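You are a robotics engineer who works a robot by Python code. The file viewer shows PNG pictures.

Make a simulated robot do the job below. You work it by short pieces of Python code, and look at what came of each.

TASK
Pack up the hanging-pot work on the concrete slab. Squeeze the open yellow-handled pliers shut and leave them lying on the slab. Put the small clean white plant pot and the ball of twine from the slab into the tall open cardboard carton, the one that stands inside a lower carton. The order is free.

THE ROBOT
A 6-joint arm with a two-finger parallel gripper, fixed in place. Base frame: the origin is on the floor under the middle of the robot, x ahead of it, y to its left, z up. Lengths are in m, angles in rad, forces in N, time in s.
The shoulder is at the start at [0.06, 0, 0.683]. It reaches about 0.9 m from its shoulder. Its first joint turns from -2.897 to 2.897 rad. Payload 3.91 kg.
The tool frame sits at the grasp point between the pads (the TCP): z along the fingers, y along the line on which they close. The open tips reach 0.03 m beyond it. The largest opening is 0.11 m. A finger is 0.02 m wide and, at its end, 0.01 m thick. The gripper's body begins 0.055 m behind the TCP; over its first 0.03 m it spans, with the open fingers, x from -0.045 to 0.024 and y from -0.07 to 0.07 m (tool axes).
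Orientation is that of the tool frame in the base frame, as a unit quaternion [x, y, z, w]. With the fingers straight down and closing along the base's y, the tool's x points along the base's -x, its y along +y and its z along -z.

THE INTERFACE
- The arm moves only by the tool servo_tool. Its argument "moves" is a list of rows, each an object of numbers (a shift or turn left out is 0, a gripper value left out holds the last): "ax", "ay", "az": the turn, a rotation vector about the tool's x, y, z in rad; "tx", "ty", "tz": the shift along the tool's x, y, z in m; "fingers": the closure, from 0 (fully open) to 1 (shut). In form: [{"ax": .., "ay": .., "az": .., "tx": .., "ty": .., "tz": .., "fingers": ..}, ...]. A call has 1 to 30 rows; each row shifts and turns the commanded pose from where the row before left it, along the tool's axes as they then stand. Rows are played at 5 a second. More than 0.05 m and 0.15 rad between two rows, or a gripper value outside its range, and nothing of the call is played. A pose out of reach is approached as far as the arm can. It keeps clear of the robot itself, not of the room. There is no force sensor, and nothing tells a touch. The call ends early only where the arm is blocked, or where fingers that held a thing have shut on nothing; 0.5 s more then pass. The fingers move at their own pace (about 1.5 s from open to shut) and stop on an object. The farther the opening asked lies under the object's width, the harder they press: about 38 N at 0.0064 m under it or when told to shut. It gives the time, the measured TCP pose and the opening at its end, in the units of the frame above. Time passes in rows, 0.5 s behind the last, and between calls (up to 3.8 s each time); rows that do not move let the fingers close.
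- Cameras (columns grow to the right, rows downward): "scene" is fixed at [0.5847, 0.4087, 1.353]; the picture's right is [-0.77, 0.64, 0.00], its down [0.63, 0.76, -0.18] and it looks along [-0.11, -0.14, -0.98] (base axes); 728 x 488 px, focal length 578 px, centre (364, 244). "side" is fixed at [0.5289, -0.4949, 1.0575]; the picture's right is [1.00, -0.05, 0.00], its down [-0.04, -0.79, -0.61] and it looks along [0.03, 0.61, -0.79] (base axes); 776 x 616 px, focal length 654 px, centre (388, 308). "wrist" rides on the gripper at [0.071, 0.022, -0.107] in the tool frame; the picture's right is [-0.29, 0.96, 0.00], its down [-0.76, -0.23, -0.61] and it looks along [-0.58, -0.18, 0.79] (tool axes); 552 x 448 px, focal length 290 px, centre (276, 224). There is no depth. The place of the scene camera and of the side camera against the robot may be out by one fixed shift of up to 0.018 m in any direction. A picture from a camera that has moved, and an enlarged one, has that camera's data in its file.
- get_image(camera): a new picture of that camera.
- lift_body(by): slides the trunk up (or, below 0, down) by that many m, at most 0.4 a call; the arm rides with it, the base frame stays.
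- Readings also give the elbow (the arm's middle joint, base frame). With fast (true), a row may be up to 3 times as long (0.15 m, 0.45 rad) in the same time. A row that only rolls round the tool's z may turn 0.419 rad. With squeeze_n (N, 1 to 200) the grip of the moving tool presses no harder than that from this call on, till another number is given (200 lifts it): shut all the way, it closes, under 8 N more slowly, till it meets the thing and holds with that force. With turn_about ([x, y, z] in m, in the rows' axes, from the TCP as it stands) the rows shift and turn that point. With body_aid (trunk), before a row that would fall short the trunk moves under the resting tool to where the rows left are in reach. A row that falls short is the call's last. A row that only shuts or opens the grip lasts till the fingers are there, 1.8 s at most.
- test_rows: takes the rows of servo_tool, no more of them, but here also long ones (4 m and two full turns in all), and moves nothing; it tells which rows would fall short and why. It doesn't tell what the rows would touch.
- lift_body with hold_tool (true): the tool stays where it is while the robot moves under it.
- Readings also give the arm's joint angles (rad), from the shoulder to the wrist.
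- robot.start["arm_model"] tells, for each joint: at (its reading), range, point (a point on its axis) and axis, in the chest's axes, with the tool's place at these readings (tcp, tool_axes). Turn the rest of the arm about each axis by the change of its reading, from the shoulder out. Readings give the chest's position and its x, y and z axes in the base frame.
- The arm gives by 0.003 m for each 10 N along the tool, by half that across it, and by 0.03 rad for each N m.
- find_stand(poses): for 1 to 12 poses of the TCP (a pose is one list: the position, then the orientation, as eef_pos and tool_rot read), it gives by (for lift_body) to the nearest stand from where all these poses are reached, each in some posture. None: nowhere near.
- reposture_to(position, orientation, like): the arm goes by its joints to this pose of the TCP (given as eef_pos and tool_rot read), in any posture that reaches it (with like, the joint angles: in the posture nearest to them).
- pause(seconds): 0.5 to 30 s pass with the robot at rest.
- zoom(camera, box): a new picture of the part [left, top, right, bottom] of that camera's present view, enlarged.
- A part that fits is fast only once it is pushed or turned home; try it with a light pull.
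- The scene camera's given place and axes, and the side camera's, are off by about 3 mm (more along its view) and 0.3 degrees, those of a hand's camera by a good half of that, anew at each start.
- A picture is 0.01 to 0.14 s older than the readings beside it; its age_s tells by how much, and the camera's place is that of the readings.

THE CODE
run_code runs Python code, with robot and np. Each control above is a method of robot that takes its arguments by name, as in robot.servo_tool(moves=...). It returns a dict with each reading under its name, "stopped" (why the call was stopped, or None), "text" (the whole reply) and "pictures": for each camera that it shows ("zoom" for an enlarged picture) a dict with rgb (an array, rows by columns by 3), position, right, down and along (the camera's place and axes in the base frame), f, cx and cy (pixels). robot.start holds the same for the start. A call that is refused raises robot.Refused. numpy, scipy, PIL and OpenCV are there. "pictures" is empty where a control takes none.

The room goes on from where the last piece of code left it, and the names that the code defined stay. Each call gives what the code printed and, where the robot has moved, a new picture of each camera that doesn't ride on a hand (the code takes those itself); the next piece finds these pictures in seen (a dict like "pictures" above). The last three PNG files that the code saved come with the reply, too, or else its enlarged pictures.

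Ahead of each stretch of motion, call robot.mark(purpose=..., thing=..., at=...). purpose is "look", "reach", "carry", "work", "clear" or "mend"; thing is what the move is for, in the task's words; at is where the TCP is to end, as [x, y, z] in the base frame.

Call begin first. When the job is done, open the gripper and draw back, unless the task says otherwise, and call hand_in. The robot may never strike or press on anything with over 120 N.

Request:
begin()

```text
The code runs in /workdir/runs/start0.
time: 0.0
eef_pos: [0.5376, 0.0638, 0.5575]
tool_rot: [0.0, 1.0, -0.001, 0.001]
width: 0.1102
joint angles: [-0.133, 0.733, 0.0, 1.431, 0.0, 0.979, 0.133]
elbow: [0.2808, 0.0279, 0.9749]
trunk travel left (down, up): [-0.123, 0.467]
chest position: [-0.0012, 0.0007, 0.6837]
chest axes: [[1.0, -0.0003, 0.003], [0.0003, 1.0, -0.0011], [-0.003, 0.0011, 1.0]]
at 0 s; pictures: scene, side
```

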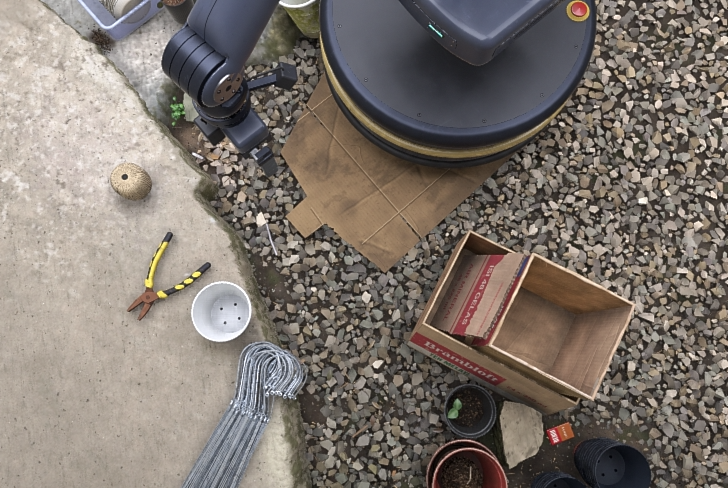

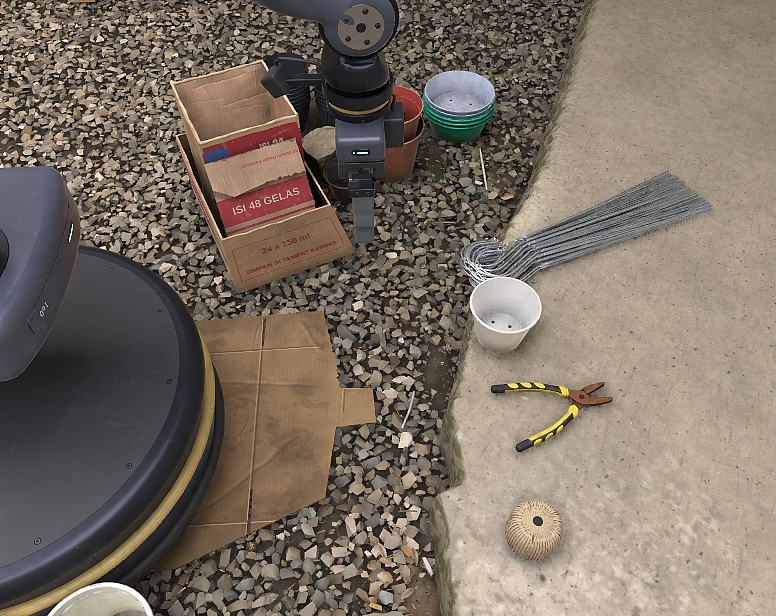

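```python
from PIL import Image
print({k:v for k,v in robot.start.items() if k!='pictures'})
P0=robot.start['pictures']
for k,v in P0.items(): print(k,{a:b for a,b in v.items() if a!='rgb'})
def save(p,name): Image.fromarray(p['rgb'].astype(np.uint8)).save(name)
z1=robot.zoom(camera='scene',box=[110,220,260,350])['pictures']['zoom']; save(z1,'z1.png')
z2=robot.zoom(camera='side',box=[470,340,630,470])['pictures']['zoom']; save(z2,'z2.png')
w=robot.get_image(camera='wrist')['pictures']['wrist']; save(w,'w.png')
for v in (z1,z2,w): print(v['rgb'].shape,{a:b for a,b in v.items() if a!='rgb'})
```

```text
{'stopped': None, 'text': 'time: 0.0\neef_pos: [0.5376, 0.0638, 0.5575]\ntool_rot: [0.0, 1.0, -0.001, 0.001]\nwidth: 0.1102\njoint angles: [-0.133, 0.733, 0.0, 1.431, 0.0, 0.979, 0.133]\nelbow: [0.2808, 0.0279, 0.9749]\ntrunk travel left (down, up): [-0.123, 0.467]\nchest position: [-0.0012, 0.0007, 0.6837]\nchest axes: [[1.0, -0.0003, 0.003], [0.0003, 1.0, -0.0011], [-0.003, 0.0011, 1.0]]', 'time': 0.0, 'eef_pos': [0.5376, 0.0638, 0.5575], 'tool_rot': [0.0, 1.0, -0.001, 0.001], 'width': 0.1102, 'joint angles': [-0.133, 0.733, 0.0, 1.431, 0.0, 0.979, 0.133], 'elbow': [0.2808, 0.0279, 0.9749], 'trunk travel left (down, up)': [-0.123, 0.467], 'chest position': [-0.0012, 0.0007, 0.6837], 'chest axes': [[1.0, -0.0003, 0.003], [0.0003, 1.0, -0.0011], [-0.003, 0.0011, 1.0]], 'arm_model': {'at': [-0.13195, 0.73339, 0.0, 1.431, 0.00035, 0.97913, 0.1323], 'range': [[-2.86234, 2.86234], [-1.46608, 2.05949], [0.0, 0.0], [0.03491, 2.6529], [-2.86234, 2.86234], [-2.00713, 2.00713], [-3.00197, 3.00197]], 'point': [[0.0615, -0.0006, -0.1664], [0.062, -0.0008, -0.0007], [0.1348, 0.0088, 0.0802], [0.2824, 0.028, 0.2891], [0.3538, 0.0377, 0.2039], [0.5412, 0.0627, 0.0756], [0.5408, 0.0628,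 0.0056]], 'axis': [[-0.003, 0.0011, -1.0], [-0.1315, 0.9913, 0.0015], [0.0, 0.0, 0.0], [-0.1315, 0.9913, 0.0015], [0.82, 0.1097, -0.5617], [-0.1313, 0.9913, 0.0018], [-0.005, 0.0012, -1.0]], 'slides': [False, False, False, False, False, False, False], 'tcp': [0.5402, 0.063, -0.1294], 'tool_axes': [[-1.0, 0.0006, 0.005], [0.0006, 1.0, 0.0012], [-0.005, 0.0012, -1.0]]}}
scene {'position': array([0.5847, 0.4087, 1.353 ]), 'right': array([-0.7715,  0.6362,  0.    ]), 'down': array([ 0.6259,  0.7589, -0.1798]), 'along': array([-0.1144, -0.1387, -0.9837]), 'f': 577.9, 'cx': 364.0, 'cy': 244.0, 'age_s': 0.053}
wrist {'position': array([0.4676, 0.0855, 0.6634]), 'right': array([ 2.902e-01,  9.569e-01, -6.000e-04]), 'down': array([ 0.7587, -0.2297,  0.6096]), 'along': array([ 0.5833, -0.1773, -0.7928]), 'f': 290.0, 'cx': 276.0, 'cy': 224.0, 'age_s': 0.046}
side {'position': array([ 0.5289, -0.4949,  1.0575]), 'right': array([ 0.9986, -0.0531,  0.    ]), 'down': array([-0.0421, -0.7932, -0.6075]), 'along': array([ 0.0322,  0.6067, -0.7943]), 'f': 653.8, 'cx': 388.0, 'cy': 308.0, 'age_s': 0.086}
(488, 728, 3) {'position': array([0.5847, 0.4087, 1.353 ]), 'right': array([-0.7715,  0.6362,  0.    ]), 'down': array([ 0.6259,  0.7589, -0.1798]), 'along': array([-0.1144, -0.1387, -0.9837]), 'f': 2169.3, 'cx': 1035.9, 'cy': 90.1, 'age_s': 0.053}
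(616, 776, 3) {'position': array([ 0.5289, -0.4949,  1.0575]), 'right': array([ 0.9986, -0.0531,  0.    ]), 'down': array([-0.0421, -0.7932, -0.6075]), 'along': array([ 0.0322,  0.6067, -0.7943]), 'f': 3098.0, 'cx': -379.6, 'cy': -151.6, 'age_s': 0.086}
(448, 552, 3) {'position': array([0.4676, 0.0855, 0.6634]), 'right': array([ 2.902e-01,  9.569e-01, -6.000e-04]), 'down': array([ 0.7587, -0.2297,  0.6096]), 'along': array([ 0.5833, -0.1773, -0.7928]), 'f': 290.0, 'cx': 276.0, 'cy': 224.0, 'age_s': 0.046}
at 0 s; pictures: z1.png, z2.png, w.png
```

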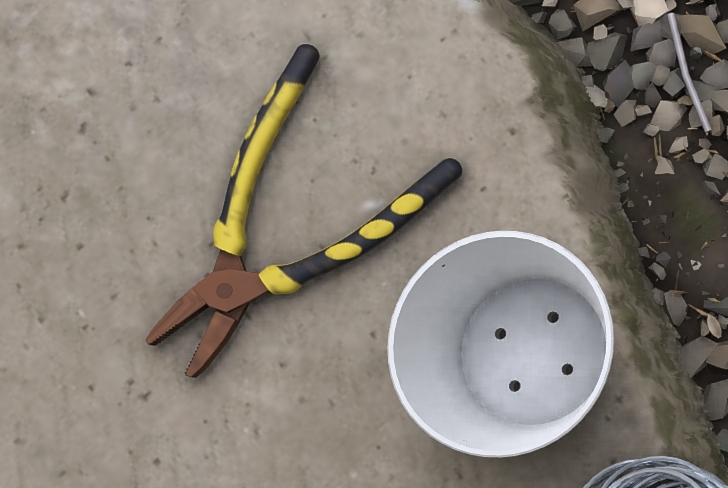

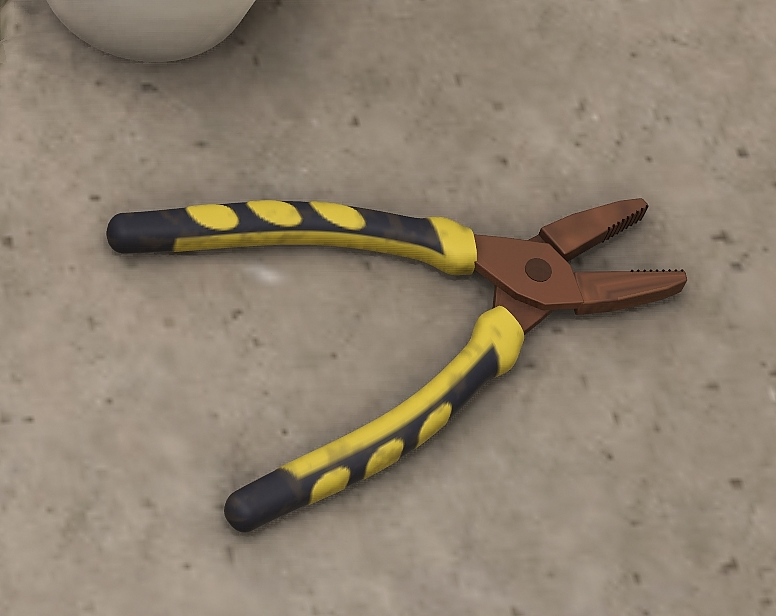

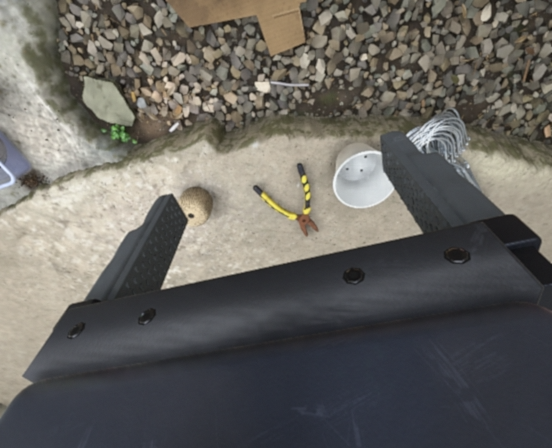

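```python
from scipy.spatial.transform import Rotation as R
np.set_printoptions(precision=4,suppress=True)
def ray(c,u,v):
    d=np.array(c['along'])+np.array(c['right'])*(u-c['cx'])/c['f']+np.array(c['down'])*(v-c['cy'])/c['f']
    return np.array(c['position'],float),d/np.linalg.norm(d)
def tri(obs):
    A=np.zeros((3,3));b=np.zeros(3);rs=[]
    for c,u,v in obs:
        o,d=ray(c,u,v);M=np.eye(3)-np.outer(d,d);A+=M;b+=M@o;rs.append((o,M))
    p=np.linalg.solve(A,b)
    return p,[round(float(np.linalg.norm(M@(p-o))),4) for o,M in rs]
def proj(c,p):
    q=np.array(p)-np.array(c['position']);z=q@np.array(c['along'])
    return np.array([c['cx']+c['f']*(q@np.array(c['right']))/z,c['cy']+c['f']*(q@np.array(c['down']))/z])
def onz(c,u,v,z):
    o,d=ray(c,u,v);return o+d*(z-o[2])/d[2]
print('pivot',tri([(z1,224,290),(z2,537,269)]))
print('h1',tri([(z1,309,51),(z2,240,513)]))
print('h2',tri([(z1,453,167),(z2,120,232)]))
print('j1',tri([(z1,149,342),(z2,686,274)]))
print('j2',tri([(z1,189,375),(z2,646,201)]))
wz=robot.zoom(camera='wrist',box=[230,140,350,250])['pictures']['zoom']; save(wz,'wz.png')
g1=robot.zoom(camera='scene',box=[190,70,320,190])['pictures']['zoom']; save(g1,'g1.png')
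g2=robot.zoom(camera='side',box=[290,130,440,260])['pictures']['zoom']; save(g2,'g2.png')
```

```text
pivot (array([0.8747, 0.0271, 0.1105]), [0.0018, 0.0018])
h1 (array([ 0.7559, -0.0566,  0.1062]), [0.0023, 0.0023])
h2 (array([0.7321, 0.0522, 0.106 ]), [0.0025, 0.0025])
j1 (array([0.9261, 0.0233, 0.1088]), [0.0024, 0.0024])
j2 (array([0.9195, 0.0531, 0.1089]), [0.0025, 0.0025])
at 0 s; pictures: wz.png, g1.png, g2.png
```

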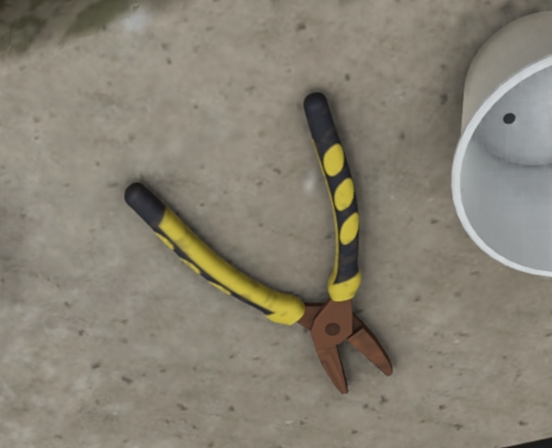

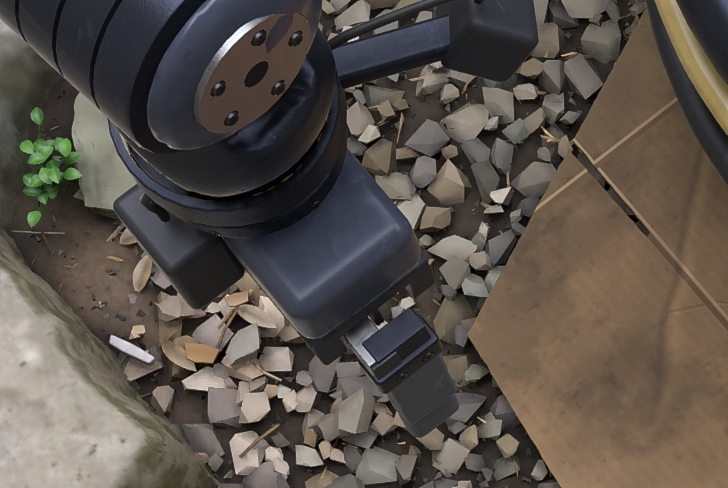

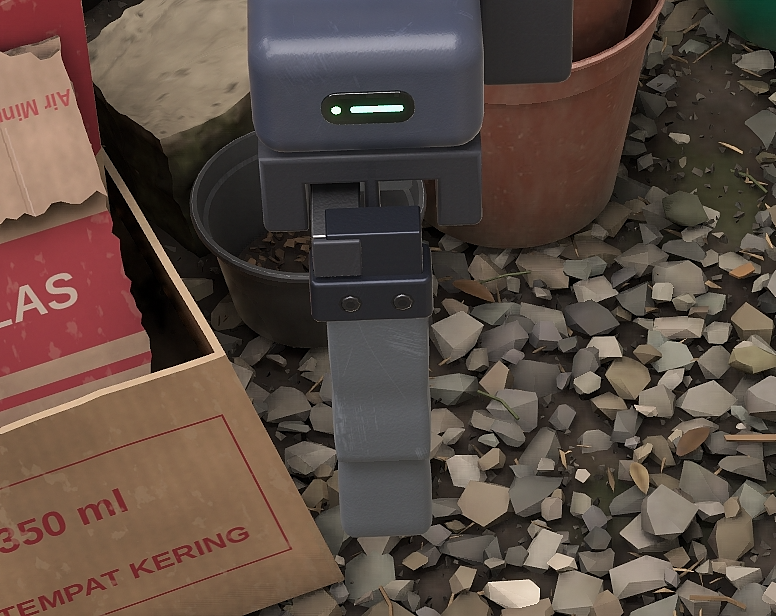

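```python
import cv2
print('pivot',tri([(z1,224,290),(z2,537,269),(wz,333,329)]),tri([(z1,224,290),(wz,333,329)]),tri([(z2,537,269),(wz,333,329)]))
print(proj(wz,[0.8747, 0.0271, 0.1105]))
tcp=np.array(robot.start['eef_pos']);Rt=R.from_quat(robot.start['tool_rot']).as_matrix()
for sy in(-1,1):
  for y in(0.055,0.065):
    for x in(-0.01,0.01):
        p=tcp+Rt@np.array([x,sy*y,0.03]);print(sy,y,x,p,proj(g1,p),proj(g2,p),proj(w,p))
g1b=robot.zoom(camera='scene',box=[245,135,295,185])['pictures']['zoom']; 
im=np.clip(255*(g1b['rgb']/255.)**0.6,0,255).astype(np.uint8);Image.fromarray(im).save('g1b.png')
print({a:b for a,b in g1b.items() if a!='rgb'})
```

```text
pivot (array([0.8755, 0.0277, 0.1153]), [0.0037, 0.0029, 0.0046]) (array([0.8691, 0.0319, 0.1297]), [0.0015, 0.0015]) (array([0.8784, 0.0276, 0.1138]), [0.0032, 0.0032])
[326.7459 316.6797]
-1 0.055 -0.01 [0.5477 0.0087 0.5276] [198.2835 226.8334] [462.8697 509.408 ] [189.4271 216.4159]
-1 0.055 0.01 [0.5277 0.0087 0.5276] [241.3971 194.4716] [377.6663 512.8212] [172.2156 187.6546]
-1 0.065 -0.01 [ 0.5477 -0.0013  0.5277] [182.111  207.1471] [464.8634 540.6222] [173.9714 220.4405]
-1 0.065 0.01 [ 0.5277 -0.0013  0.5276] [225.2002 174.8882] [378.9421 544.0907] [155.8137 192.2951]
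1 0.055 -0.01 [0.5477 0.1187 0.5274] [379.589  447.5298] [442.9554 197.6198] [383.5605 165.8646]
1 0.055 0.01 [0.5277 0.1187 0.5274] [422.9662 414.0034] [364.9228 200.5045] [380.4085 128.7517]
1 0.065 -0.01 [0.5477 0.1287 0.5274] [396.3875 467.9781] [441.3102 171.8615] [403.7429 160.6093]
1 0.065 0.01 [0.5277 0.1287 0.5274] [439.7883 434.3427] [363.87   174.7045] [402.2863 122.5619]
{'position': array([0.5847, 0.4087, 1.353 ]), 'right': array([-0.7715,  0.6362,  0.    ]), 'down': array([ 0.6259,  0.7589, -0.1798]), 'along': array([-0.1144, -0.1387, -0.9837]), 'f': 5640.1, 'cx': 1281.4, 'cy': 1063.8, 'age_s': 0.053}
at 0 s; pictures: g1b.png
```

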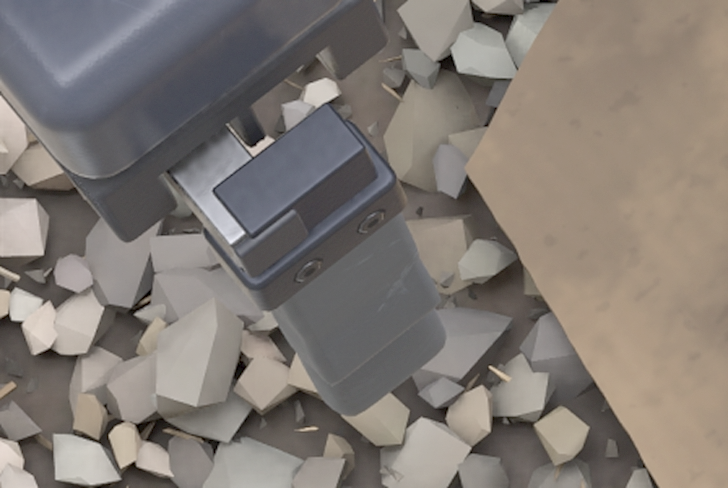

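```python
p1=robot.zoom(camera='scene',box=[175,270,275,355])['pictures']['zoom']; save(p1,'p1.png')
p2=robot.zoom(camera='side',box=[445,260,565,365])['pictures']['zoom']; save(p2,'p2.png')
p3=robot.zoom(camera='wrist',box=[315,130,415,215])['pictures']['zoom']; save(p3,'p3.png')
```

```text
at 0 s; pictures: p1.png, p2.png, p3.png
```

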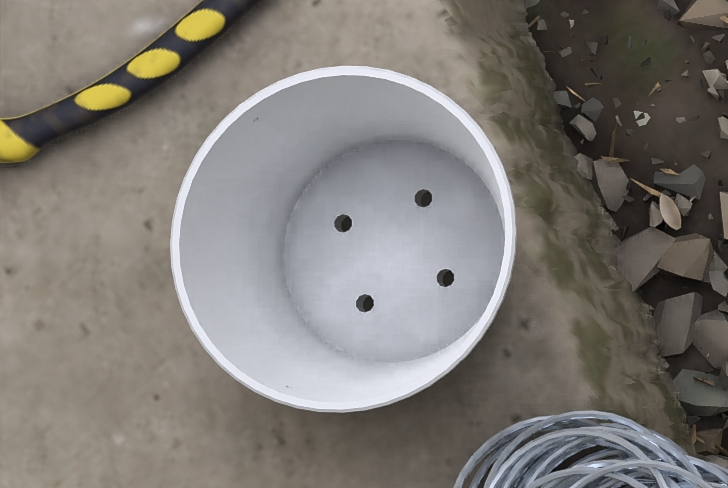

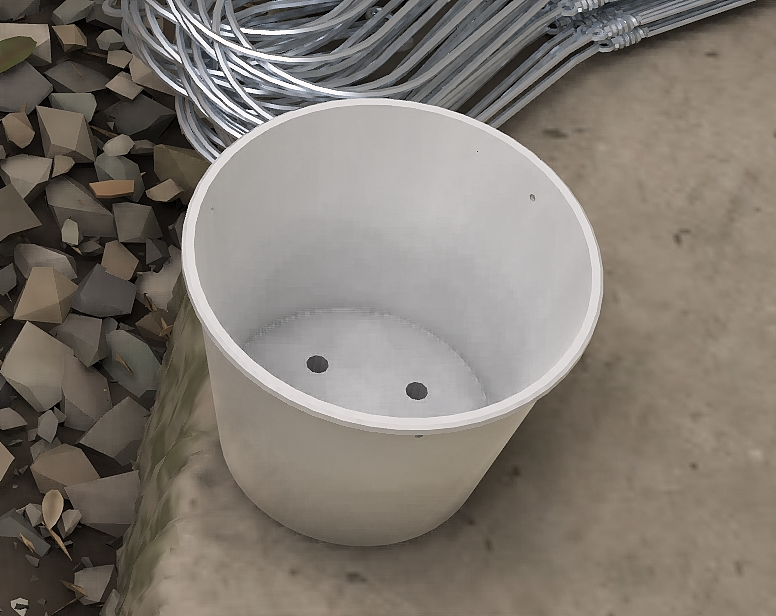

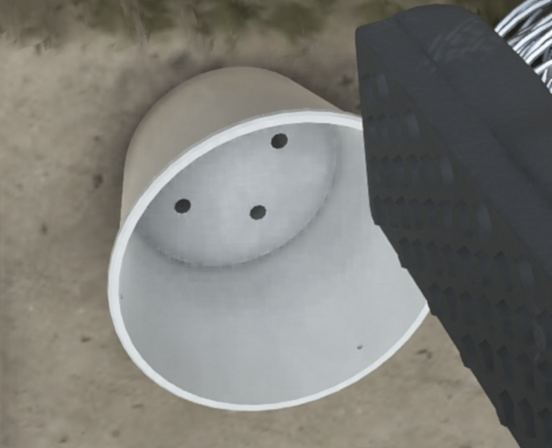

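```python
t1=robot.zoom(camera='scene',box=[85,140,180,222])['pictures']['zoom']; save(t1,'t1.png')
t2=robot.zoom(camera='side',box=[475,478,595,582])['pictures']['zoom']; save(t2,'t2.png')
t3=robot.zoom(camera='wrist',box=[150,168,245,243])['pictures']['zoom']; save(t3,'t3.png')
```

```text
at 0 s; pictures: t1.png, t2.png, t3.png
```

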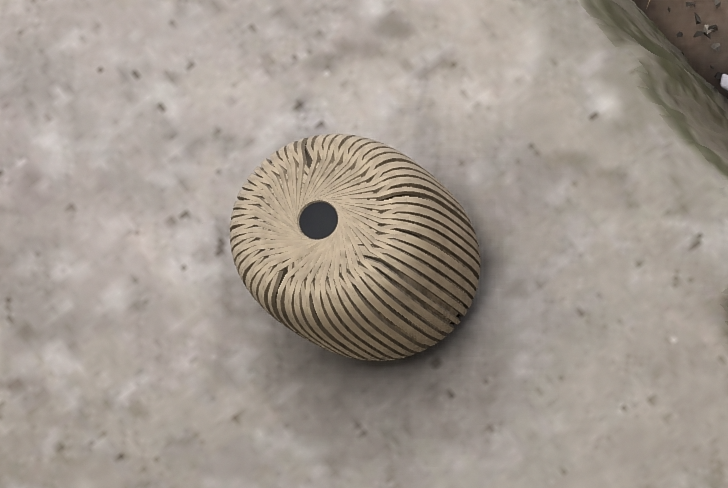

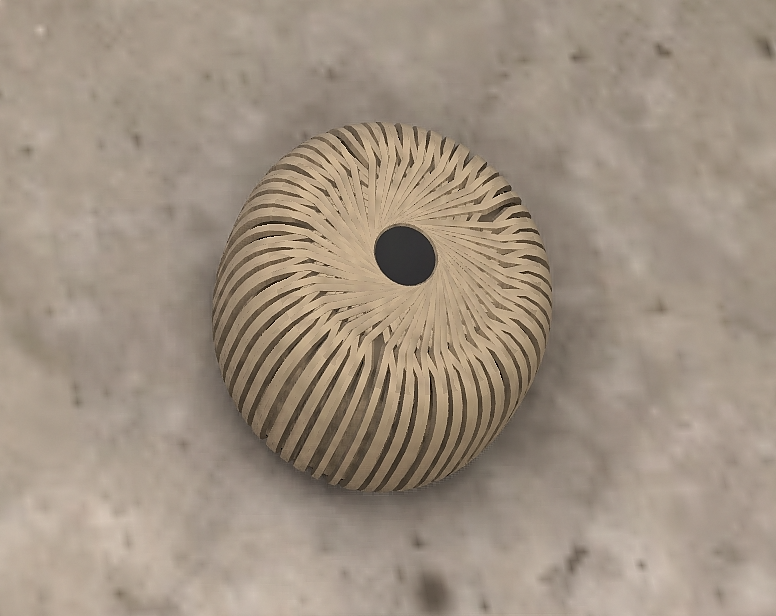

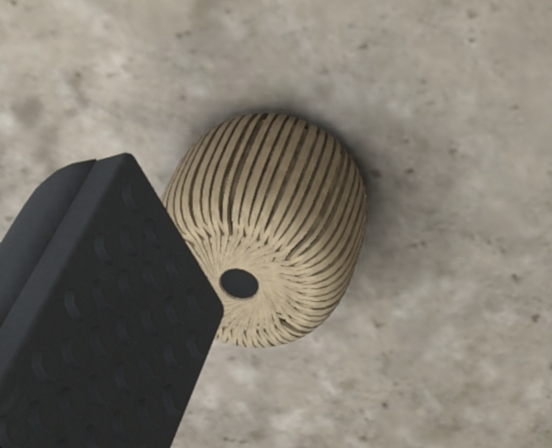

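```python
c1=robot.zoom(camera='scene',box=[390,220,660,425])['pictures']['zoom']; save(c1,'c1.png')
c2=robot.zoom(camera='side',box=[150,45,380,305])['pictures']['zoom']; save(c2,'c2.png')
```

```text
at 0 s; pictures: c1.png, c2.png
```

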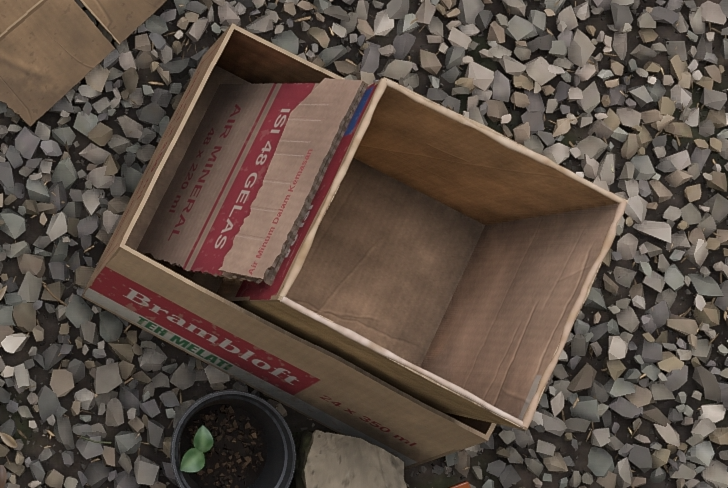

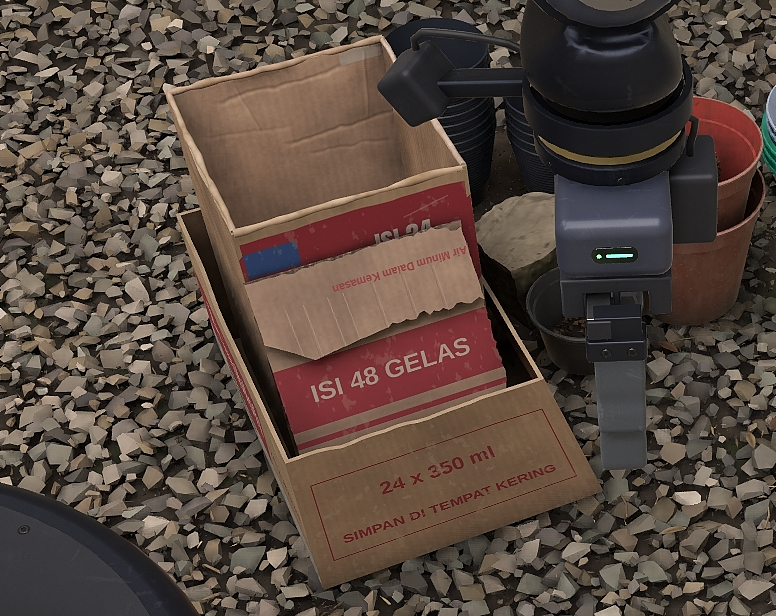

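```python
from scipy.optimize import least_squares
def adj(c,dp,dr):
    c=dict(c);Rm=R.from_rotvec(dr).as_matrix()
    c['position']=np.array(c['position'])+dp
    for k in('right','down','along'):c[k]=Rm@np.array(c[k])
    return c
def kind(c):
    p=np.array(c['position'])
    if np.allclose(p,P0['scene']['position'],atol=1e-3):return 0
    if np.allclose(p,P0['side']['position'],atol=1e-3):return 1
    return 2
def fix(c,x=None):
    x=X if x is None else x
    k=kind(c)
    if k<2:return adj(c,x[0:3]+x[3+6*k:6+6*k],x[6+6*k:9+6*k])
    B=np.array([c['right'],c['down'],c['along']]).T
    return adj(c,B@x[15:18],B@x[18:21])
OBS={
'pivot':[(z1,224,290),(z2,537,269),(wz,333,329)],
'h1':[(z1,307,55),(z2,243,511),(wz,137,195)],
'h2':[(z1,450,169),(z2,126,232),(wz,316,104)],
'j1':[(z1,149,342),(z2,686,273),(wz,346,392)],
'j2':[(z1,188,376),(z2,646,202),(wz,390,375)],
'sp1':[(z1,407,204),(z2,212,217),(wz,333,160)],
'sp3':[(z1,343,251),(z2,338,215),(wz,349,229)],
'A':[(p1,343,223),(p3,183,206)],
'C':[(p1,445,278),(p2,317,364),(p3,279,141)],
'D':[(p1,364,303),(p2,416,391),(p3,258,212)],
'wh2':[(p1,288,387),(p2,532,198),(p3,360,347)],
'wh1':[(p1,256,119),(p3,121,297)],
'tw':[(t1,318,219),(t2,405,255),(t3,239,283)],
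'k1':[(c1,384,81),(c2,237,233)],
'k2':[(c1,281,297),(c2,465,170)],
'k3':[(c1,527,426),(c2,384,38)],
'k4':[(c1,625,202),(c2,166,88)],
'l1':[(c1,233,26),(c2,288,461)],
'l2':[(c1,121,246),(c2,541,377)],
'gr':[(c1,85,297),(c2,599,493)],
}
KN=[(g2,387,535,tcp+Rt@np.array([0,-0.064,0.029])),(g1,437,421,tcp+Rt@np.array([0,0.064,0.029]))]
def solve():
    names=list(OBS);p0=np.concatenate([tri(OBS[n])[0] for n in names])
    sig=np.array([.01]*3+([.003]*3+[.005]*3)*2+[.0017]*3+[.003]*3)
    def res(v):
        x=v[:21];r=list(x/sig)
        for i,n in enumerate(names):
            p=v[21+3*i:24+3*i]
            for c,u,vv in OBS[n]:
                r+=list((proj(fix(c,x),p)-[u,vv])/c['f']/(0.0006 if kind(c)<2 else 0.0015))
        for c,u,vv,p in KN:r+=list((proj(fix(c,x),p)-[u,vv])/c['f']/0.0018)
        return np.array(r)
    s=least_squares(res,np.concatenate([np.zeros(21),p0]))
    cov=np.linalg.inv(s.jac.T@s.jac);sd=np.sqrt(np.diag(cov))
    print('cost',s.cost,len(s.fun));print(s.x[:21].reshape(-1,3))
    PT={n:s.x[21+3*i:24+3*i] for i,n in enumerate(names)}
    for i,n in enumerate(names):print(n,PT[n],sd[21+3*i:24+3*i])
    return s.x[:21],PT
X,PT=solve()
```

```text
cost 15.982961470080328 127
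[[ 0.0097  0.0002 -0.0042]
 [ 0.0023 -0.0007 -0.0015]
 [ 0.0018 -0.0021 -0.002 ]
 [-0.0014  0.0007  0.0012]
 [ 0.0001 -0.0022  0.0032]
 [ 0.0004 -0.0007 -0.002 ]
 [ 0.0008  0.0012 -0.0012]]
pivot [0.8858 0.0297 0.1073] [0.0028 0.0017 0.0039]
h1 [ 0.7693 -0.0529  0.1009] [0.0022 0.0017 0.004 ]
h2 [0.7455 0.0546 0.1015] [0.0021 0.0016 0.0039]
j1 [0.9371 0.026  0.1061] [0.0031 0.0018 0.004 ]
j2 [0.931  0.0554 0.1057] [0.003  0.0018 0.004 ]
sp1 [0.776  0.0562 0.1069] [0.0022 0.0016 0.0039]
sp3 [0.8205 0.0547 0.1072] [0.0024 0.0017 0.0039]
A [0.7796 0.1497 0.106 ] [0.0024 0.0017 0.0045]
C [0.7626 0.19   0.1057] [0.0022 0.0018 0.0039]
D [0.7912 0.1783 0.1058] [0.0023 0.0018 0.0039]
wh2 [0.8184 0.1973 0.1748] [0.0023 0.0017 0.0033]
wh1 [0.7711 0.115  0.1747] [0.0022 0.0016 0.0039]
tw [ 0.7603 -0.1916  0.1644] [0.0021 0.0021 0.0036]
k1 [0.2487 0.4759 0.2962] [0.0024 0.0028 0.0035]
k2 [0.4195 0.548  0.2946] [0.0019 0.0031 0.0035]
k3 [0.3429 0.7338 0.2971] [0.0025 0.0046 0.0044]
k4 [0.171  0.6604 0.3015] [0.0032 0.0041 0.0043]
l1 [0.2727 0.3637 0.1616] [0.0023 0.0024 0.004 ]
l2 [0.4728 0.4464 0.1643] [0.0018 0.0027 0.0041]
gr [ 0.5143  0.4666 -0.0018] [0.0021 0.0032 0.0056]
at 0 s; pictures: none, as the robot has not moved
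```

```python
def ortho(c,x0,x1,y0,y1,z,res=0.0005,fx=True):
    cc=fix(c) if fx else c
    xs=np.arange(x0,x1,res);ys=np.arange(y1,y0,-res)
    Xg,Yg=np.meshgrid(xs,ys);Q=np.stack([Xg,Yg,np.full_like(Xg,z)],-1)-cc['position']
    zz=Q@cc['along'];U=cc['cx']+cc['f']*(Q@cc['right'])/zz;V=cc['cy']+cc['f']*(Q@cc['down'])/zz
    return cv2.remap(c['rgb'].astype(np.uint8),U.astype(np.float32),V.astype(np.float32),cv2.INTER_LINEAR)
def hp(im):
    g=im.astype(np.float32).mean(2);return cv2.GaussianBlur(g,(0,0),1.5)-cv2.GaussianBlur(g,(0,0),10)
def sweep(a,b,box,zs):
    out=[]
    for z in zs:
        A=hp(ortho(a,*box,z));B=hp(ortho(b,*box,z));out.append(np.corrcoef(A.ravel(),B.ravel())[0,1])
    i=int(np.argmax(out));return round(zs[i],4),round(out[i],2)
zs=np.arange(0.08,0.115,0.0005)
print(sweep(z1,z2,(0.87,0.93,-0.06,-0.01),zs),sweep(z1,wz,(0.87,0.93,-0.06,-0.01),zs),sweep(z1,z2,(0.745,0.80,-0.02,0.035),zs))
print(sweep(t1,t2,(0.80,0.83,-0.24,-0.14),zs))
# pot rim
rimobs=[(p1,[(170,245),(345,66),(516,230),(340,411),(222,118),(466,117),(463,361),(218,362)]),(p2,[(182,250),(370,98),(601,275),(410,430)]),(p3,[(108,290),(240,411),(310,111)])]
def rr(v):
    r=[]
    for c,pts in rimobs:
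        for u,vv in pts:
            p=onz(fix(c),u,vv,v[2]);r.append(np.hypot(*(p[:2]-v[:2]))-v[3])
    return r
s=least_squares(rr,[0.77,0.17,0.19,0.06]);print('rim',s.x,s.fun)
print('pot inner floor',[onz(fix(p1),*q,0.106) for q in[(284,250),(394,140),(394,250)]])
print('rim in/out',onz(fix(p1),170,245,s.x[2]),onz(fix(p1),180,245,s.x[2]))
# twine
for c,pts in[(t2,[(212,330),(552,290),(385,122),(385,492)]),(t1,[(400,150),(290,330),(231,230),(478,290)]),(t3,[(367,210),(165,205)])]:
    for q in pts:
        o,d=ray(fix(c),*q);p=np.array([0.7603,-0.1916,0.131]);print(q,np.linalg.norm(np.cross(p-o,d)))
# carton floor corner
for z in(0,0.01,0.02,0.04,0.08):print(z,onz(fix(c1),485,225,z))
Image.fromarray(ortho(z2,0.70,0.96,-0.09,0.12,0.104,0.0003)).save('o.png')
```

```text
(np.float64(0.095), np.float64(0.98)) (np.float64(0.0935), np.float64(0.97)) (np.float64(0.0945), np.float64(0.98))
(np.float64(0.0945), np.float64(0.3))
rim [0.771  0.1699 0.1841 0.0602] [ 0.0001 -0.0002  0.0002 -0.0002  0.0006 -0.0012  0.0009 -0.0003  0.0003
  0.     -0.0009  0.0002  0.0003  0.0004 -0.0001]
pot inner floor [array([0.8025, 0.1438, 0.106 ]), array([0.7462, 0.1373, 0.106 ]), array([0.771 , 0.1699, 0.106 ])]
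rim in/out [0.8192 0.1337 0.1841] [0.8165 0.1359 0.1841]
(212, 330) 0.04018327660496372
(552, 290) 0.04028089566341998
(385, 122) 0.041816371813671246
(385, 492) 0.04193768098390303
(400, 150) 0.03888047183627608
(290, 330) 0.038311747139658306
(231, 230) 0.041951027145664066
(478, 290) 0.04461716925139009
(367, 210) 0.04176041889071232
(165, 205) 0.03497158563483991
0 [0.1703 0.6623 0.    ]
0.01 [0.1734 0.6604 0.01  ]
0.02 [0.1766 0.6585 0.02  ]
0.04 [0.1829 0.6547 0.04  ]
0.08 [0.1956 0.6472 0.08  ]
at 0 s; pictures: o.png
```

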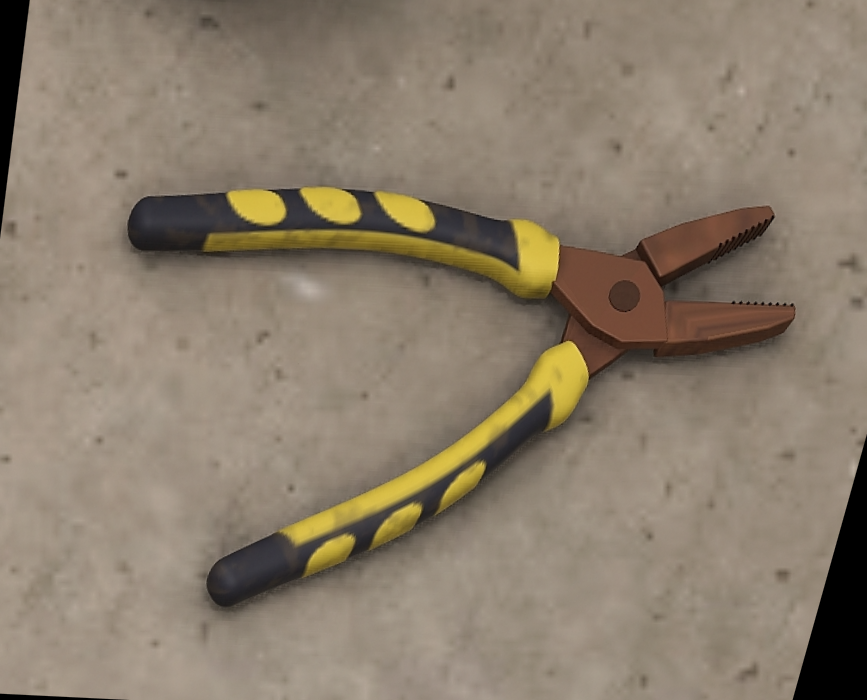

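```python
AM=robot.start['arm_model']
q0=np.array(AM['at']);AP=np.array(AM['point']);AX=np.array(AM['axis']);RNG=np.array(AM['range'])
CH0=np.array(robot.start['chest position']);CHR=np.array(robot.start['chest axes']).T
def fk(q,ch):
    Rm=np.eye(3);t=np.zeros(3);Ts=[]
    for i in range(7):
        if i!=2:
            a=AX[i]/np.linalg.norm(AX[i]);Ri=R.from_rotvec(a*(q[i]-q0[i])).as_matrix();ti=AP[i]-Ri@AP[i]
            t=Rm@ti+t;Rm=Rm@Ri
        Ts.append((CHR@Rm,CHR@t+ch))
    pts=np.array([Ts[i][0]@AP[i]+Ts[i][1] for i in range(7)])
    return Ts[6][0]@np.array(AM['tcp'])+Ts[6][1],Ts[6][0]@np.array(AM['tool_axes']).T,pts,Ts
print(fk(q0,CH0)[:3])
IDX=[0,1,3,4,5,6]
def ik(p,Rm,ch,qi=None):
    qi=q0.copy() if qi is None else np.array(qi,float)
    def r(v):
        q=np.zeros(7);q[IDX]=v;a,b,_,_=fk(q,ch)
        return np.concatenate([a-p,0.3*R.from_matrix(b@Rm.T).as_rotvec()])
    s=least_squares(r,np.clip(qi[IDX],RNG[IDX,0]+1e-4,RNG[IDX,1]-1e-4),bounds=(RNG[IDX,0],RNG[IDX,1]))
    q=np.zeros(7);q[IDX]=s.x;return q,np.linalg.norm(s.fun)
a2=robot.zoom(camera='side',box=[220,0,460,200])['pictures']['zoom']
a1=robot.zoom(camera='scene',box=[130,0,330,180])['pictures']['zoom']
def bright(c,g=0.6):return np.clip(255*(c['rgb']/255.)**g,0,255).astype(np.uint8)
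def draw(c,pts,name,col=(0,255,0),g=0.6,rad=2,fx=True):
    im=bright(c,g).copy();cc=fix(c) if fx else c
    for p in pts:
        u,v=proj(cc,p)
        if abs(u)<5000 and abs(v)<5000:cv2.circle(im,(int(round(u)),int(round(v))),rad,col,-1)
    Image.fromarray(im).save(name)
pts=list(fk(q0,CH0)[2])+[tcp,w['position']]
draw(a2,pts,'a2.png');draw(a1,pts,'a1.png')
print(a2['f'],a1['f'])
```

```text
(array([0.5394, 0.0634, 0.5559]), array([[-1.    ,  0.0009, -0.002 ],
       [ 0.0009,  1.    ,  0.0001],
       [ 0.002 ,  0.0001, -1.    ]]), array([[ 0.0608, -0.0001,  0.5175],
       [ 0.0608, -0.0001,  0.6832],
       [ 0.1334,  0.0095,  0.7643],
       [ 0.2803,  0.0289,  0.9736],
       [ 0.352 ,  0.0385,  0.8886],
       [ 0.5398,  0.0633,  0.7609],
       [ 0.5396,  0.0633,  0.6909]]))
2013.7 1566.7
at 0 s; pictures: a2.png, a1.png
```

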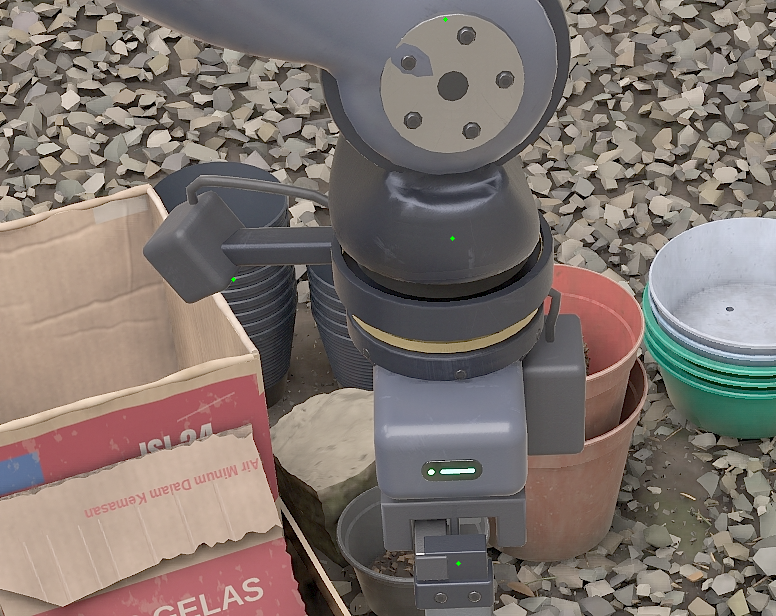

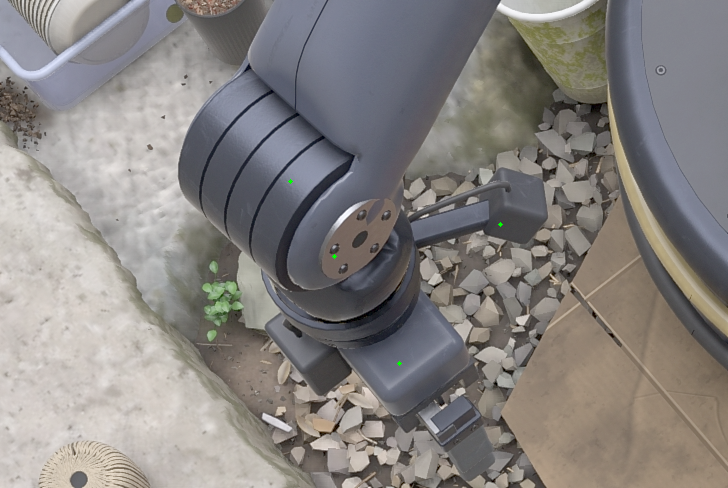

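```python
print('rail corner',Rt.T@(onz(fix(g1b),128,240,0.6125)-tcp),Rt.T@(onz(fix(g1b),388,35,0.6125)-tcp))
for a,b in[((545,200),(143,252)),((530,243),(190,303)),((510,168),(215,192))]:
    p,e=tri([(fix(a1),*a),(fix(a2),*b)]);print(Rt.T@(p-tcp),e)
RD=np.diag([-1.,1,-1])
def ori(yaw,pitch=0,lean=0):
    # yaw about z; pitch>0 points fingers forward (away from the camera side); lean>0 points fingers to tool +y
    return R.from_euler('z',yaw,degrees=True).as_matrix()@R.from_euler('y',-pitch,degrees=True).as_matrix()@R.from_euler('x',lean,degrees=True).as_matrix()@RD
def pose(p,Rm):return [float(x) for x in list(p)+list(R.from_matrix(Rm).as_quat())]
CHL=CH0+[0,0,-0.123]
ax=np.array([np.cos(np.radians(12.7)),np.sin(np.radians(12.7)),0])
for th in(28,30,32,35,38,42):
    Rm=ori(12.7,th);corner=np.array([0.8858,0.0297,0.096])-0.066*ax
    p=corner-Rm@[0.01,0,0.03];q,e=ik(p,Rm,CHL)
    print(th,p,q,round(e,4),robot.find_stand(poses=[pose(p,Rm)])['text'])
for th in(15,18,22,26):
    Rm=ori(-15.3,th);p=np.array([0.7603,-0.1916,0.13])-Rm@[0,0,0.022];q,e=ik(p,Rm,CHL)
    print(th,p,q,round(e,4),robot.find_stand(poses=[pose(p,Rm)])['text'])
```

```text
rail corner [-0.0232  0.0547 -0.0551] [ 0.022   0.0541 -0.0552]
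[ 0.0954  0.028  -0.1121] [0.0033, 0.0033]
[ 0.0821  0.0307 -0.0904] [0.0043, 0.0043]
[ 0.0772  0.0199 -0.1399] [0.0058, 0.0058]
28 [0.8163 0.014  0.1272] [ 0.01    1.9203  0.      0.0349  0.1652  0.7041 -0.3308] 0.0084 by: None
30 [0.8152 0.0138 0.127 ] [ 0.0128  1.9274  0.      0.0349  0.1869  0.6715 -0.3507] 0.0035 by: None
32 [0.8142 0.0136 0.1267] [ 0.0156  1.92    0.      0.0666  0.2162  0.6202 -0.3794] 0.0 by: None
35 [0.8126 0.0132 0.1263] [ 0.0195  1.8702  0.      0.1998  0.2942  0.4925 -0.46  ] 0.0 by: None
38 [0.8111 0.0129 0.1258] [ 0.0234  1.8426  0.      0.2884  0.4035  0.3906 -0.5709] 0.0 by: None
42 [0.8091 0.0124 0.125 ] [ 0.0285  1.8228  0.      0.3736  0.64    0.2814 -0.8089] 0.0 by: None
15 [ 0.7548 -0.1901  0.1513] [ 0.267   1.8605  0.      0.0349  0.      0.984  -0.0003] 0.0002 by: None
18 [ 0.7537 -0.1898  0.1509] [ 0.267   1.7818  0.      0.219   0.      0.8266 -0.0004] 0.0 by: None
22 [ 0.7524 -0.1894  0.1504] [ 0.267   1.723   0.      0.372   0.0001  0.6626 -0.0004] 0.0 by: None
26 [ 0.751  -0.1891  0.1498] [ 0.267   1.686   0.      0.4833  0.0002  0.5185 -0.0005] 0.0 by: None
at 0 s; pictures: scene, side
```

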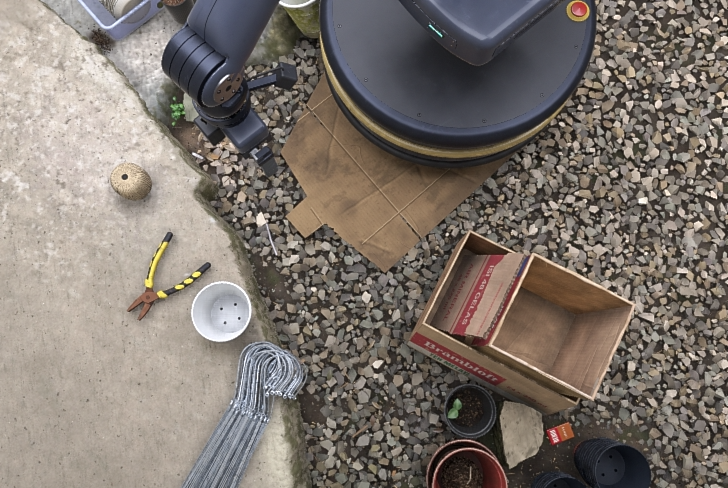

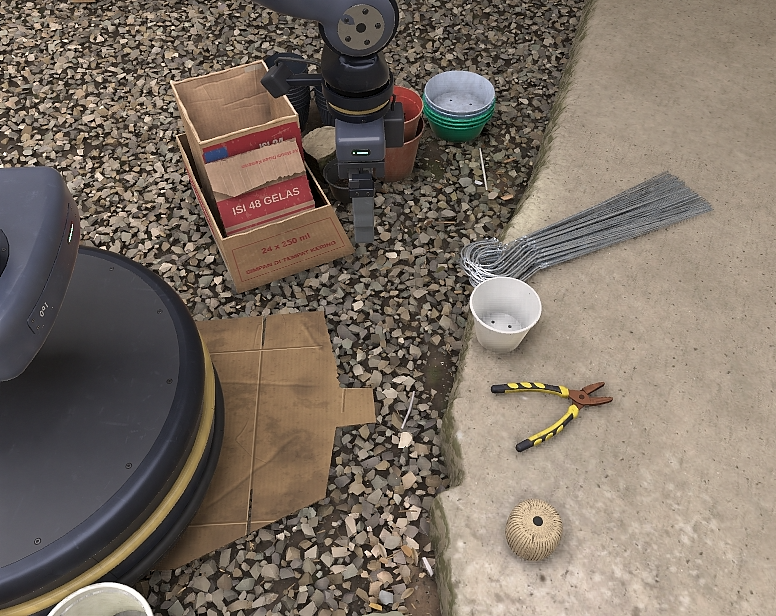

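```python
def row(p0,R0,p1,R1,f=None):
    t=R0.T@(np.array(p1)-p0);a=R.from_matrix(R0.T@R1).as_rotvec()
    r=dict(tx=float(t[0]),ty=float(t[1]),tz=float(t[2]),ax=float(a[0]),ay=float(a[1]),az=float(a[2]))
    if f is not None:r['fingers']=float(f)
    return r
for th in(35,40,45,50,55,60):
    Rm=ori(12.7,th);corner=np.array([0.8858,0.0297,0.096])-0.066*ax
    p=corner-Rm@[0.01,0,0.03];q,e=ik(p,Rm,CHL)
    print(th,p,q,round(e,4),robot.find_stand(poses=[pose(p,Rm)])['text'])
    print('   ',robot.test_rows(moves=[row(tcp,Rt,p,Rm)])['text'])
for th in(22,26,30,35,40):
    Rm=ori(-15.3,th);p=np.array([0.7603,-0.1916,0.13])-Rm@[0,0,0.022];q,e=ik(p,Rm,CHL)
    print(th,p,q,round(e,4),robot.find_stand(poses=[pose(p,Rm)])['text'])
    print('   ',robot.test_rows(moves=[row(tcp,Rt,p,Rm)])['text'])
```

```text
35 [0.8126 0.0132 0.1263] [ 0.0195  1.8702  0.      0.1998  0.2942  0.4925 -0.46  ] 0.0 by: None
    would fall short: row 1 (row 1: joint 2, 3 at its end (1 is at the shoulder); short by 0.063 m and 0.07 rad; no clear posture reaches the last pose from here; with body_aid the robot looks for a place from which the rows are in reach)
40 [0.8101 0.0126 0.1254] [ 0.026   1.8308  0.      0.3347  0.5048  0.3321 -0.6729] 0.0 by: None
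    would fall short: row 1 (row 1: joint 2, 3 at its end (1 is at the shoulder); short by 0.053 m and 0.07 rad; the last pose is in reach with the trunk moved by -0.1 m; with body_aid the robot looks for a place from which the rows are in reach)
45 [0.8076 0.0121 0.1243] [ 0.0323  1.8165  0.      0.4213  0.9319  0.2234 -1.1016] 0.0 by: None
    would fall short: row 1 (row 1: joint 2 at its end (1 is at the shoulder); short by 0.048 m and 0.07 rad; the last pose is in reach with the trunk moved by -0.1 m; with body_aid the robot looks for a place from which the rows are in reach)
50 [0.8053 0.0116 0.1229] [ 0.0386  1.8182  0.      0.4783 -1.5183 -0.1989  1.3475] 0.0 by: None
    would fall short: row 1 (row 1: joint 2 at its end (1 is at the shoulder); short by 0.046 m and 0.087 rad; the last pose is in reach with the trunk moved by -0.1 m; with body_aid the robot looks for a place from which the rows are in reach)
55 [0.803  0.011  0.1214] [ 0.0444  1.8323  0.      0.5113 -0.9914 -0.2606  0.8202] 0.0 by: None
    would fall short: row 1 (row 1: joint 2 at its end (1 is at the shoulder); short by 0.047 m and 0.087 rad; the last pose is in reach with the trunk moved by -0.1 m; with body_aid the robot looks for a place from which the rows are in reach)
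60 [0.8009 0.0106 0.1197] [ 0.0498  1.8571  0.      0.5234 -0.7311 -0.3556  0.5606] 0.0 by: None
    would fall short: row 1 (row 1: joint 2 at its end (1 is at the shoulder); short by 0.05 m and 0.105 rad; the last pose is in reach with the trunk moved by -0.1 m; with body_aid the robot looks for a place from which the rows are in reach)
22 [ 0.7524 -0.1894  0.1504] [ 0.267   1.723   0.      0.372   0.0001  0.6626 -0.0004] 0.0 by: None
    would fall short: row 1 (row 1: joint 3 at its end (1 is at the shoulder); short by 0.039 m and 0.035 rad; the last pose is in reach with the trunk moved by -0.1 m; with body_aid the robot looks for a place from which the rows are in reach)
26 [ 0.751  -0.1891  0.1498] [ 0.267   1.686   0.      0.4833  0.0002  0.5185 -0.0005] 0.0 by: None
    would fall short: row 1 (row 1: joint 2, 3 at its end (1 is at the shoulder); short by 0.026 m and 0.017 rad; the last pose is in reach with the trunk moved by -0.05 m; with body_aid the robot looks for a place from which the rows are in reach)
30 [ 0.7497 -0.1887  0.1491] [ 0.267   1.662   0.      0.5711  0.0003  0.3849 -0.0006] 0.0 by: None
    would fall short: row 1 (row 1: joint 2, 3 at its end (1 is at the shoulder); short by 0.015 m and 0.017 rad; the last pose is in reach with the trunk moved by -0.05 m; with body_aid the robot looks for a place from which the rows are in reach)
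35 [ 0.7481 -0.1883  0.148 ] [ 0.267   1.6455  0.      0.6576  0.0007  0.2276 -0.001 ] 0.0 by: -0.1
    would fall short: row 1 (row 1: joint 2 at its end (1 is at the shoulder); short by 0.007 m and 0.0 rad; the last pose is in reach with the trunk moved by -0.05 m; with body_aid the robot looks for a place from which the rows are in reach)
40 [ 0.7467 -0.1879  0.1469] [ 0.2671  1.6409  0.      0.724   0.0024  0.0785 -0.0027] 0.0 by: -0.1
    every row is in reach
at 0 s; pictures: scene, side
```

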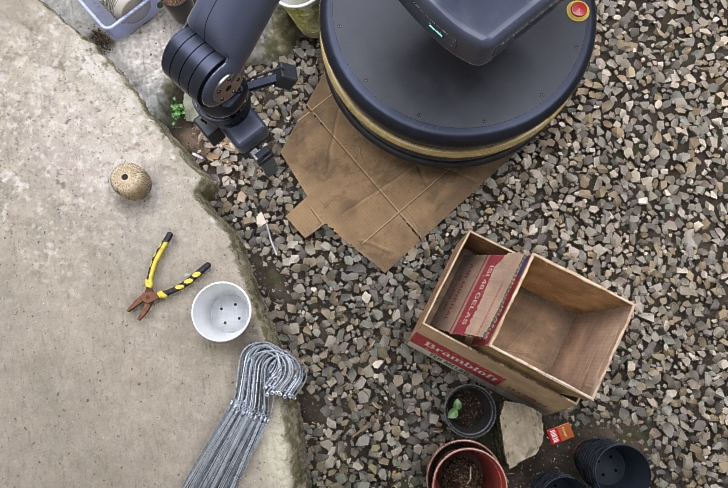

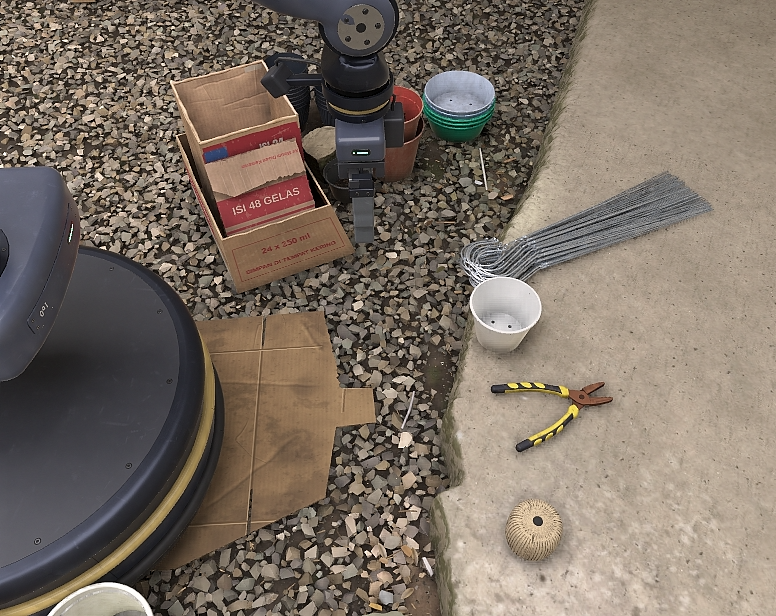

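```python
import itertools,time
def boxp(x0,x1,y0,y1,z0,z1):return np.array(list(itertools.product((x0,x1),(y0,y1),np.linspace(z0,z1,4))))
def cylp(c,a,r,h0,h1,n=20,m=3):
    a=np.array(a,float);a/=np.linalg.norm(a);u=np.cross(a,[0.3,0.5,0.81]);u/=np.linalg.norm(u);v=np.cross(a,u)
    t=np.linspace(0,2*np.pi,n,endpoint=False);ring=r*(np.outer(np.cos(t),u)+np.outer(np.sin(t),v))
    return (np.array(c)+ring[None]+np.linspace(h0,h1,m)[:,None,None]*a).reshape(-1,3)
CB=np.array([[-0.29,0.96,0],[-0.76,-0.23,-0.61],[-0.58,-0.18,0.79]]).T
BODY=np.vstack([boxp(-.024,.024,-.055,.055,-.055,-.11),boxp(-.045,-.02,-.022,.022,-.07,-.112),cylp([0,0,0],[0,0,1],0.036,-.11,-.18),
   boxp(-.015,.015,-.015,.015,-.026,0.004)@CB.T+[0.071,0.022,-0.107]])
def handp(wd):
    h=wd/2;L=[BODY]
    for s in(-1,1):L+=[boxp(-.01,.01,s*h,s*(h+.01),0.03,0.005),boxp(-.011,.011,s*h,s*(h+.014),0.005,-.035),boxp(-.014,.014,s*h,s*(h+.016),-.035,-.06)]
    return np.vstack(L)
L1=np.linalg.norm(AP[3]-AP[1]);L2=np.linalg.norm(AP[5]-AP[3]);L3=0.205
def armp(p,Rm,shz):
    W=p-Rm[:,2]*L3;S=np.array([0.0608,0,shz]);d=W-S;D=np.linalg.norm(d);e=d/D
    n=np.array([0,0,1.])-e*e[2];n/=np.linalg.norm(n);Dc=min(D,L1+L2-1e-4)
    a=(L1**2-L2**2+Dc**2)/(2*Dc);E=S+e*a+n*np.sqrt(L1**2-a*a)
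    fa=(E-W)/np.linalg.norm(E-W);wa=np.cross(fa,Rm[:,2])
    return np.vstack([cylp(W,wa,0.036,-.04,.04),cylp(W,fa,0.038,0.0,0.2,24,30)]),D
def setcarton(k1,k2,k3,k4,top,inset=0.004):
    global KC,KN_,KD,KTOP
    K=np.array([k1,k2,k3,k4])[:,:2];KC=K.mean(0);KN_=[];KD=[]
    for i in range(4):
        e=K[(i+1)%4]-K[i];n=np.array([-e[1],e[0]])/np.linalg.norm(e);KN_.append(n);KD.append(n@K[i]+inset)
    KN_=np.array(KN_);KD=np.array(KD);KTOP=top
setcarton(PT['k1'],PT['k2'],PT['k3'],PT['k4'],0.299)
def clear(Pts):
    d=(Pts[:,:2]@KN_.T-KD).min(1);h=Pts[:,2]-KTOP
    return np.where(h>0,np.where(d>0,np.hypot(d,h),h),np.where(d>0,d,np.maximum(d,h))).min()
def clr(p,Rm,wd,shz=0.562):
    A,D=armp(p,Rm,shz);return clear(handp(wd)@Rm.T+p),clear(A),D
from scipy.optimize import differential_evolution
def cornerpt(i,d):
    A=np.array([KN_[i-1],KN_[i]]);return np.linalg.solve(A,np.array([KD[i-1],KD[i]])+d)
FL=0.012
t0=time.time()
for ci in range(4):
  for dz in(0.015,0.03):
    c=np.append(cornerpt(ci,0.050),FL+0.035+dz)
    def ev(v):
        Rm=ori(*v);p=c-Rm@[0,0,0.024];a,b,D=clr(p,Rm,0.084);return a,b,D
    def f(v):
        a,b,D=ev(v);return -min(a,b)+5*max(0,D-0.695)
    s=differential_evolution(f,[(-110,250),(-30,30),(-30,30)],seed=0,maxiter=40,popsize=12,polish=False)
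    print('twine',ci,dz,c,s.x,np.array(ev(s.x)))
print(time.time()-t0)
```

```text
twine 0 0.015 [0.2775 0.5467 0.062 ] [247.7651  12.1829   0.6641] [0.0054 0.0086 0.6937]
twine 0 0.03 [0.2775 0.5467 0.077 ] [-22.0331   0.6747 -13.9024] [0.0062 0.0196 0.6947]
twine 1 0.015 [0.3492 0.5769 0.062 ] [-22.7085  13.6523   2.2353] [0.0055 0.0076 0.6927]
twine 1 0.03 [0.3492 0.5769 0.077 ] [-23.9609  17.6402   6.6869] [0.0055 0.0066 0.6746]
twine 2 0.015 [0.3138 0.6627 0.062 ] [155.1259   3.2854 -19.9323] [0.0053 0.0034 0.6921]
twine 2 0.03 [0.3138 0.6627 0.077 ] [158.0205   0.8319 -22.6332] [0.0075 0.0075 0.6788]
twine 3 0.015 [0.2416 0.6319 0.062 ] [-18.1289 -16.9732   9.0192] [0.0034 0.0034 0.6838]
twine 3 0.03 [0.2416 0.6319 0.077 ] [-19.4282 -19.5706   8.9939] [0.0056 0.006  0.6782]
3.0165293216705322
at 0 s; pictures: none, as the robot has not moved
```

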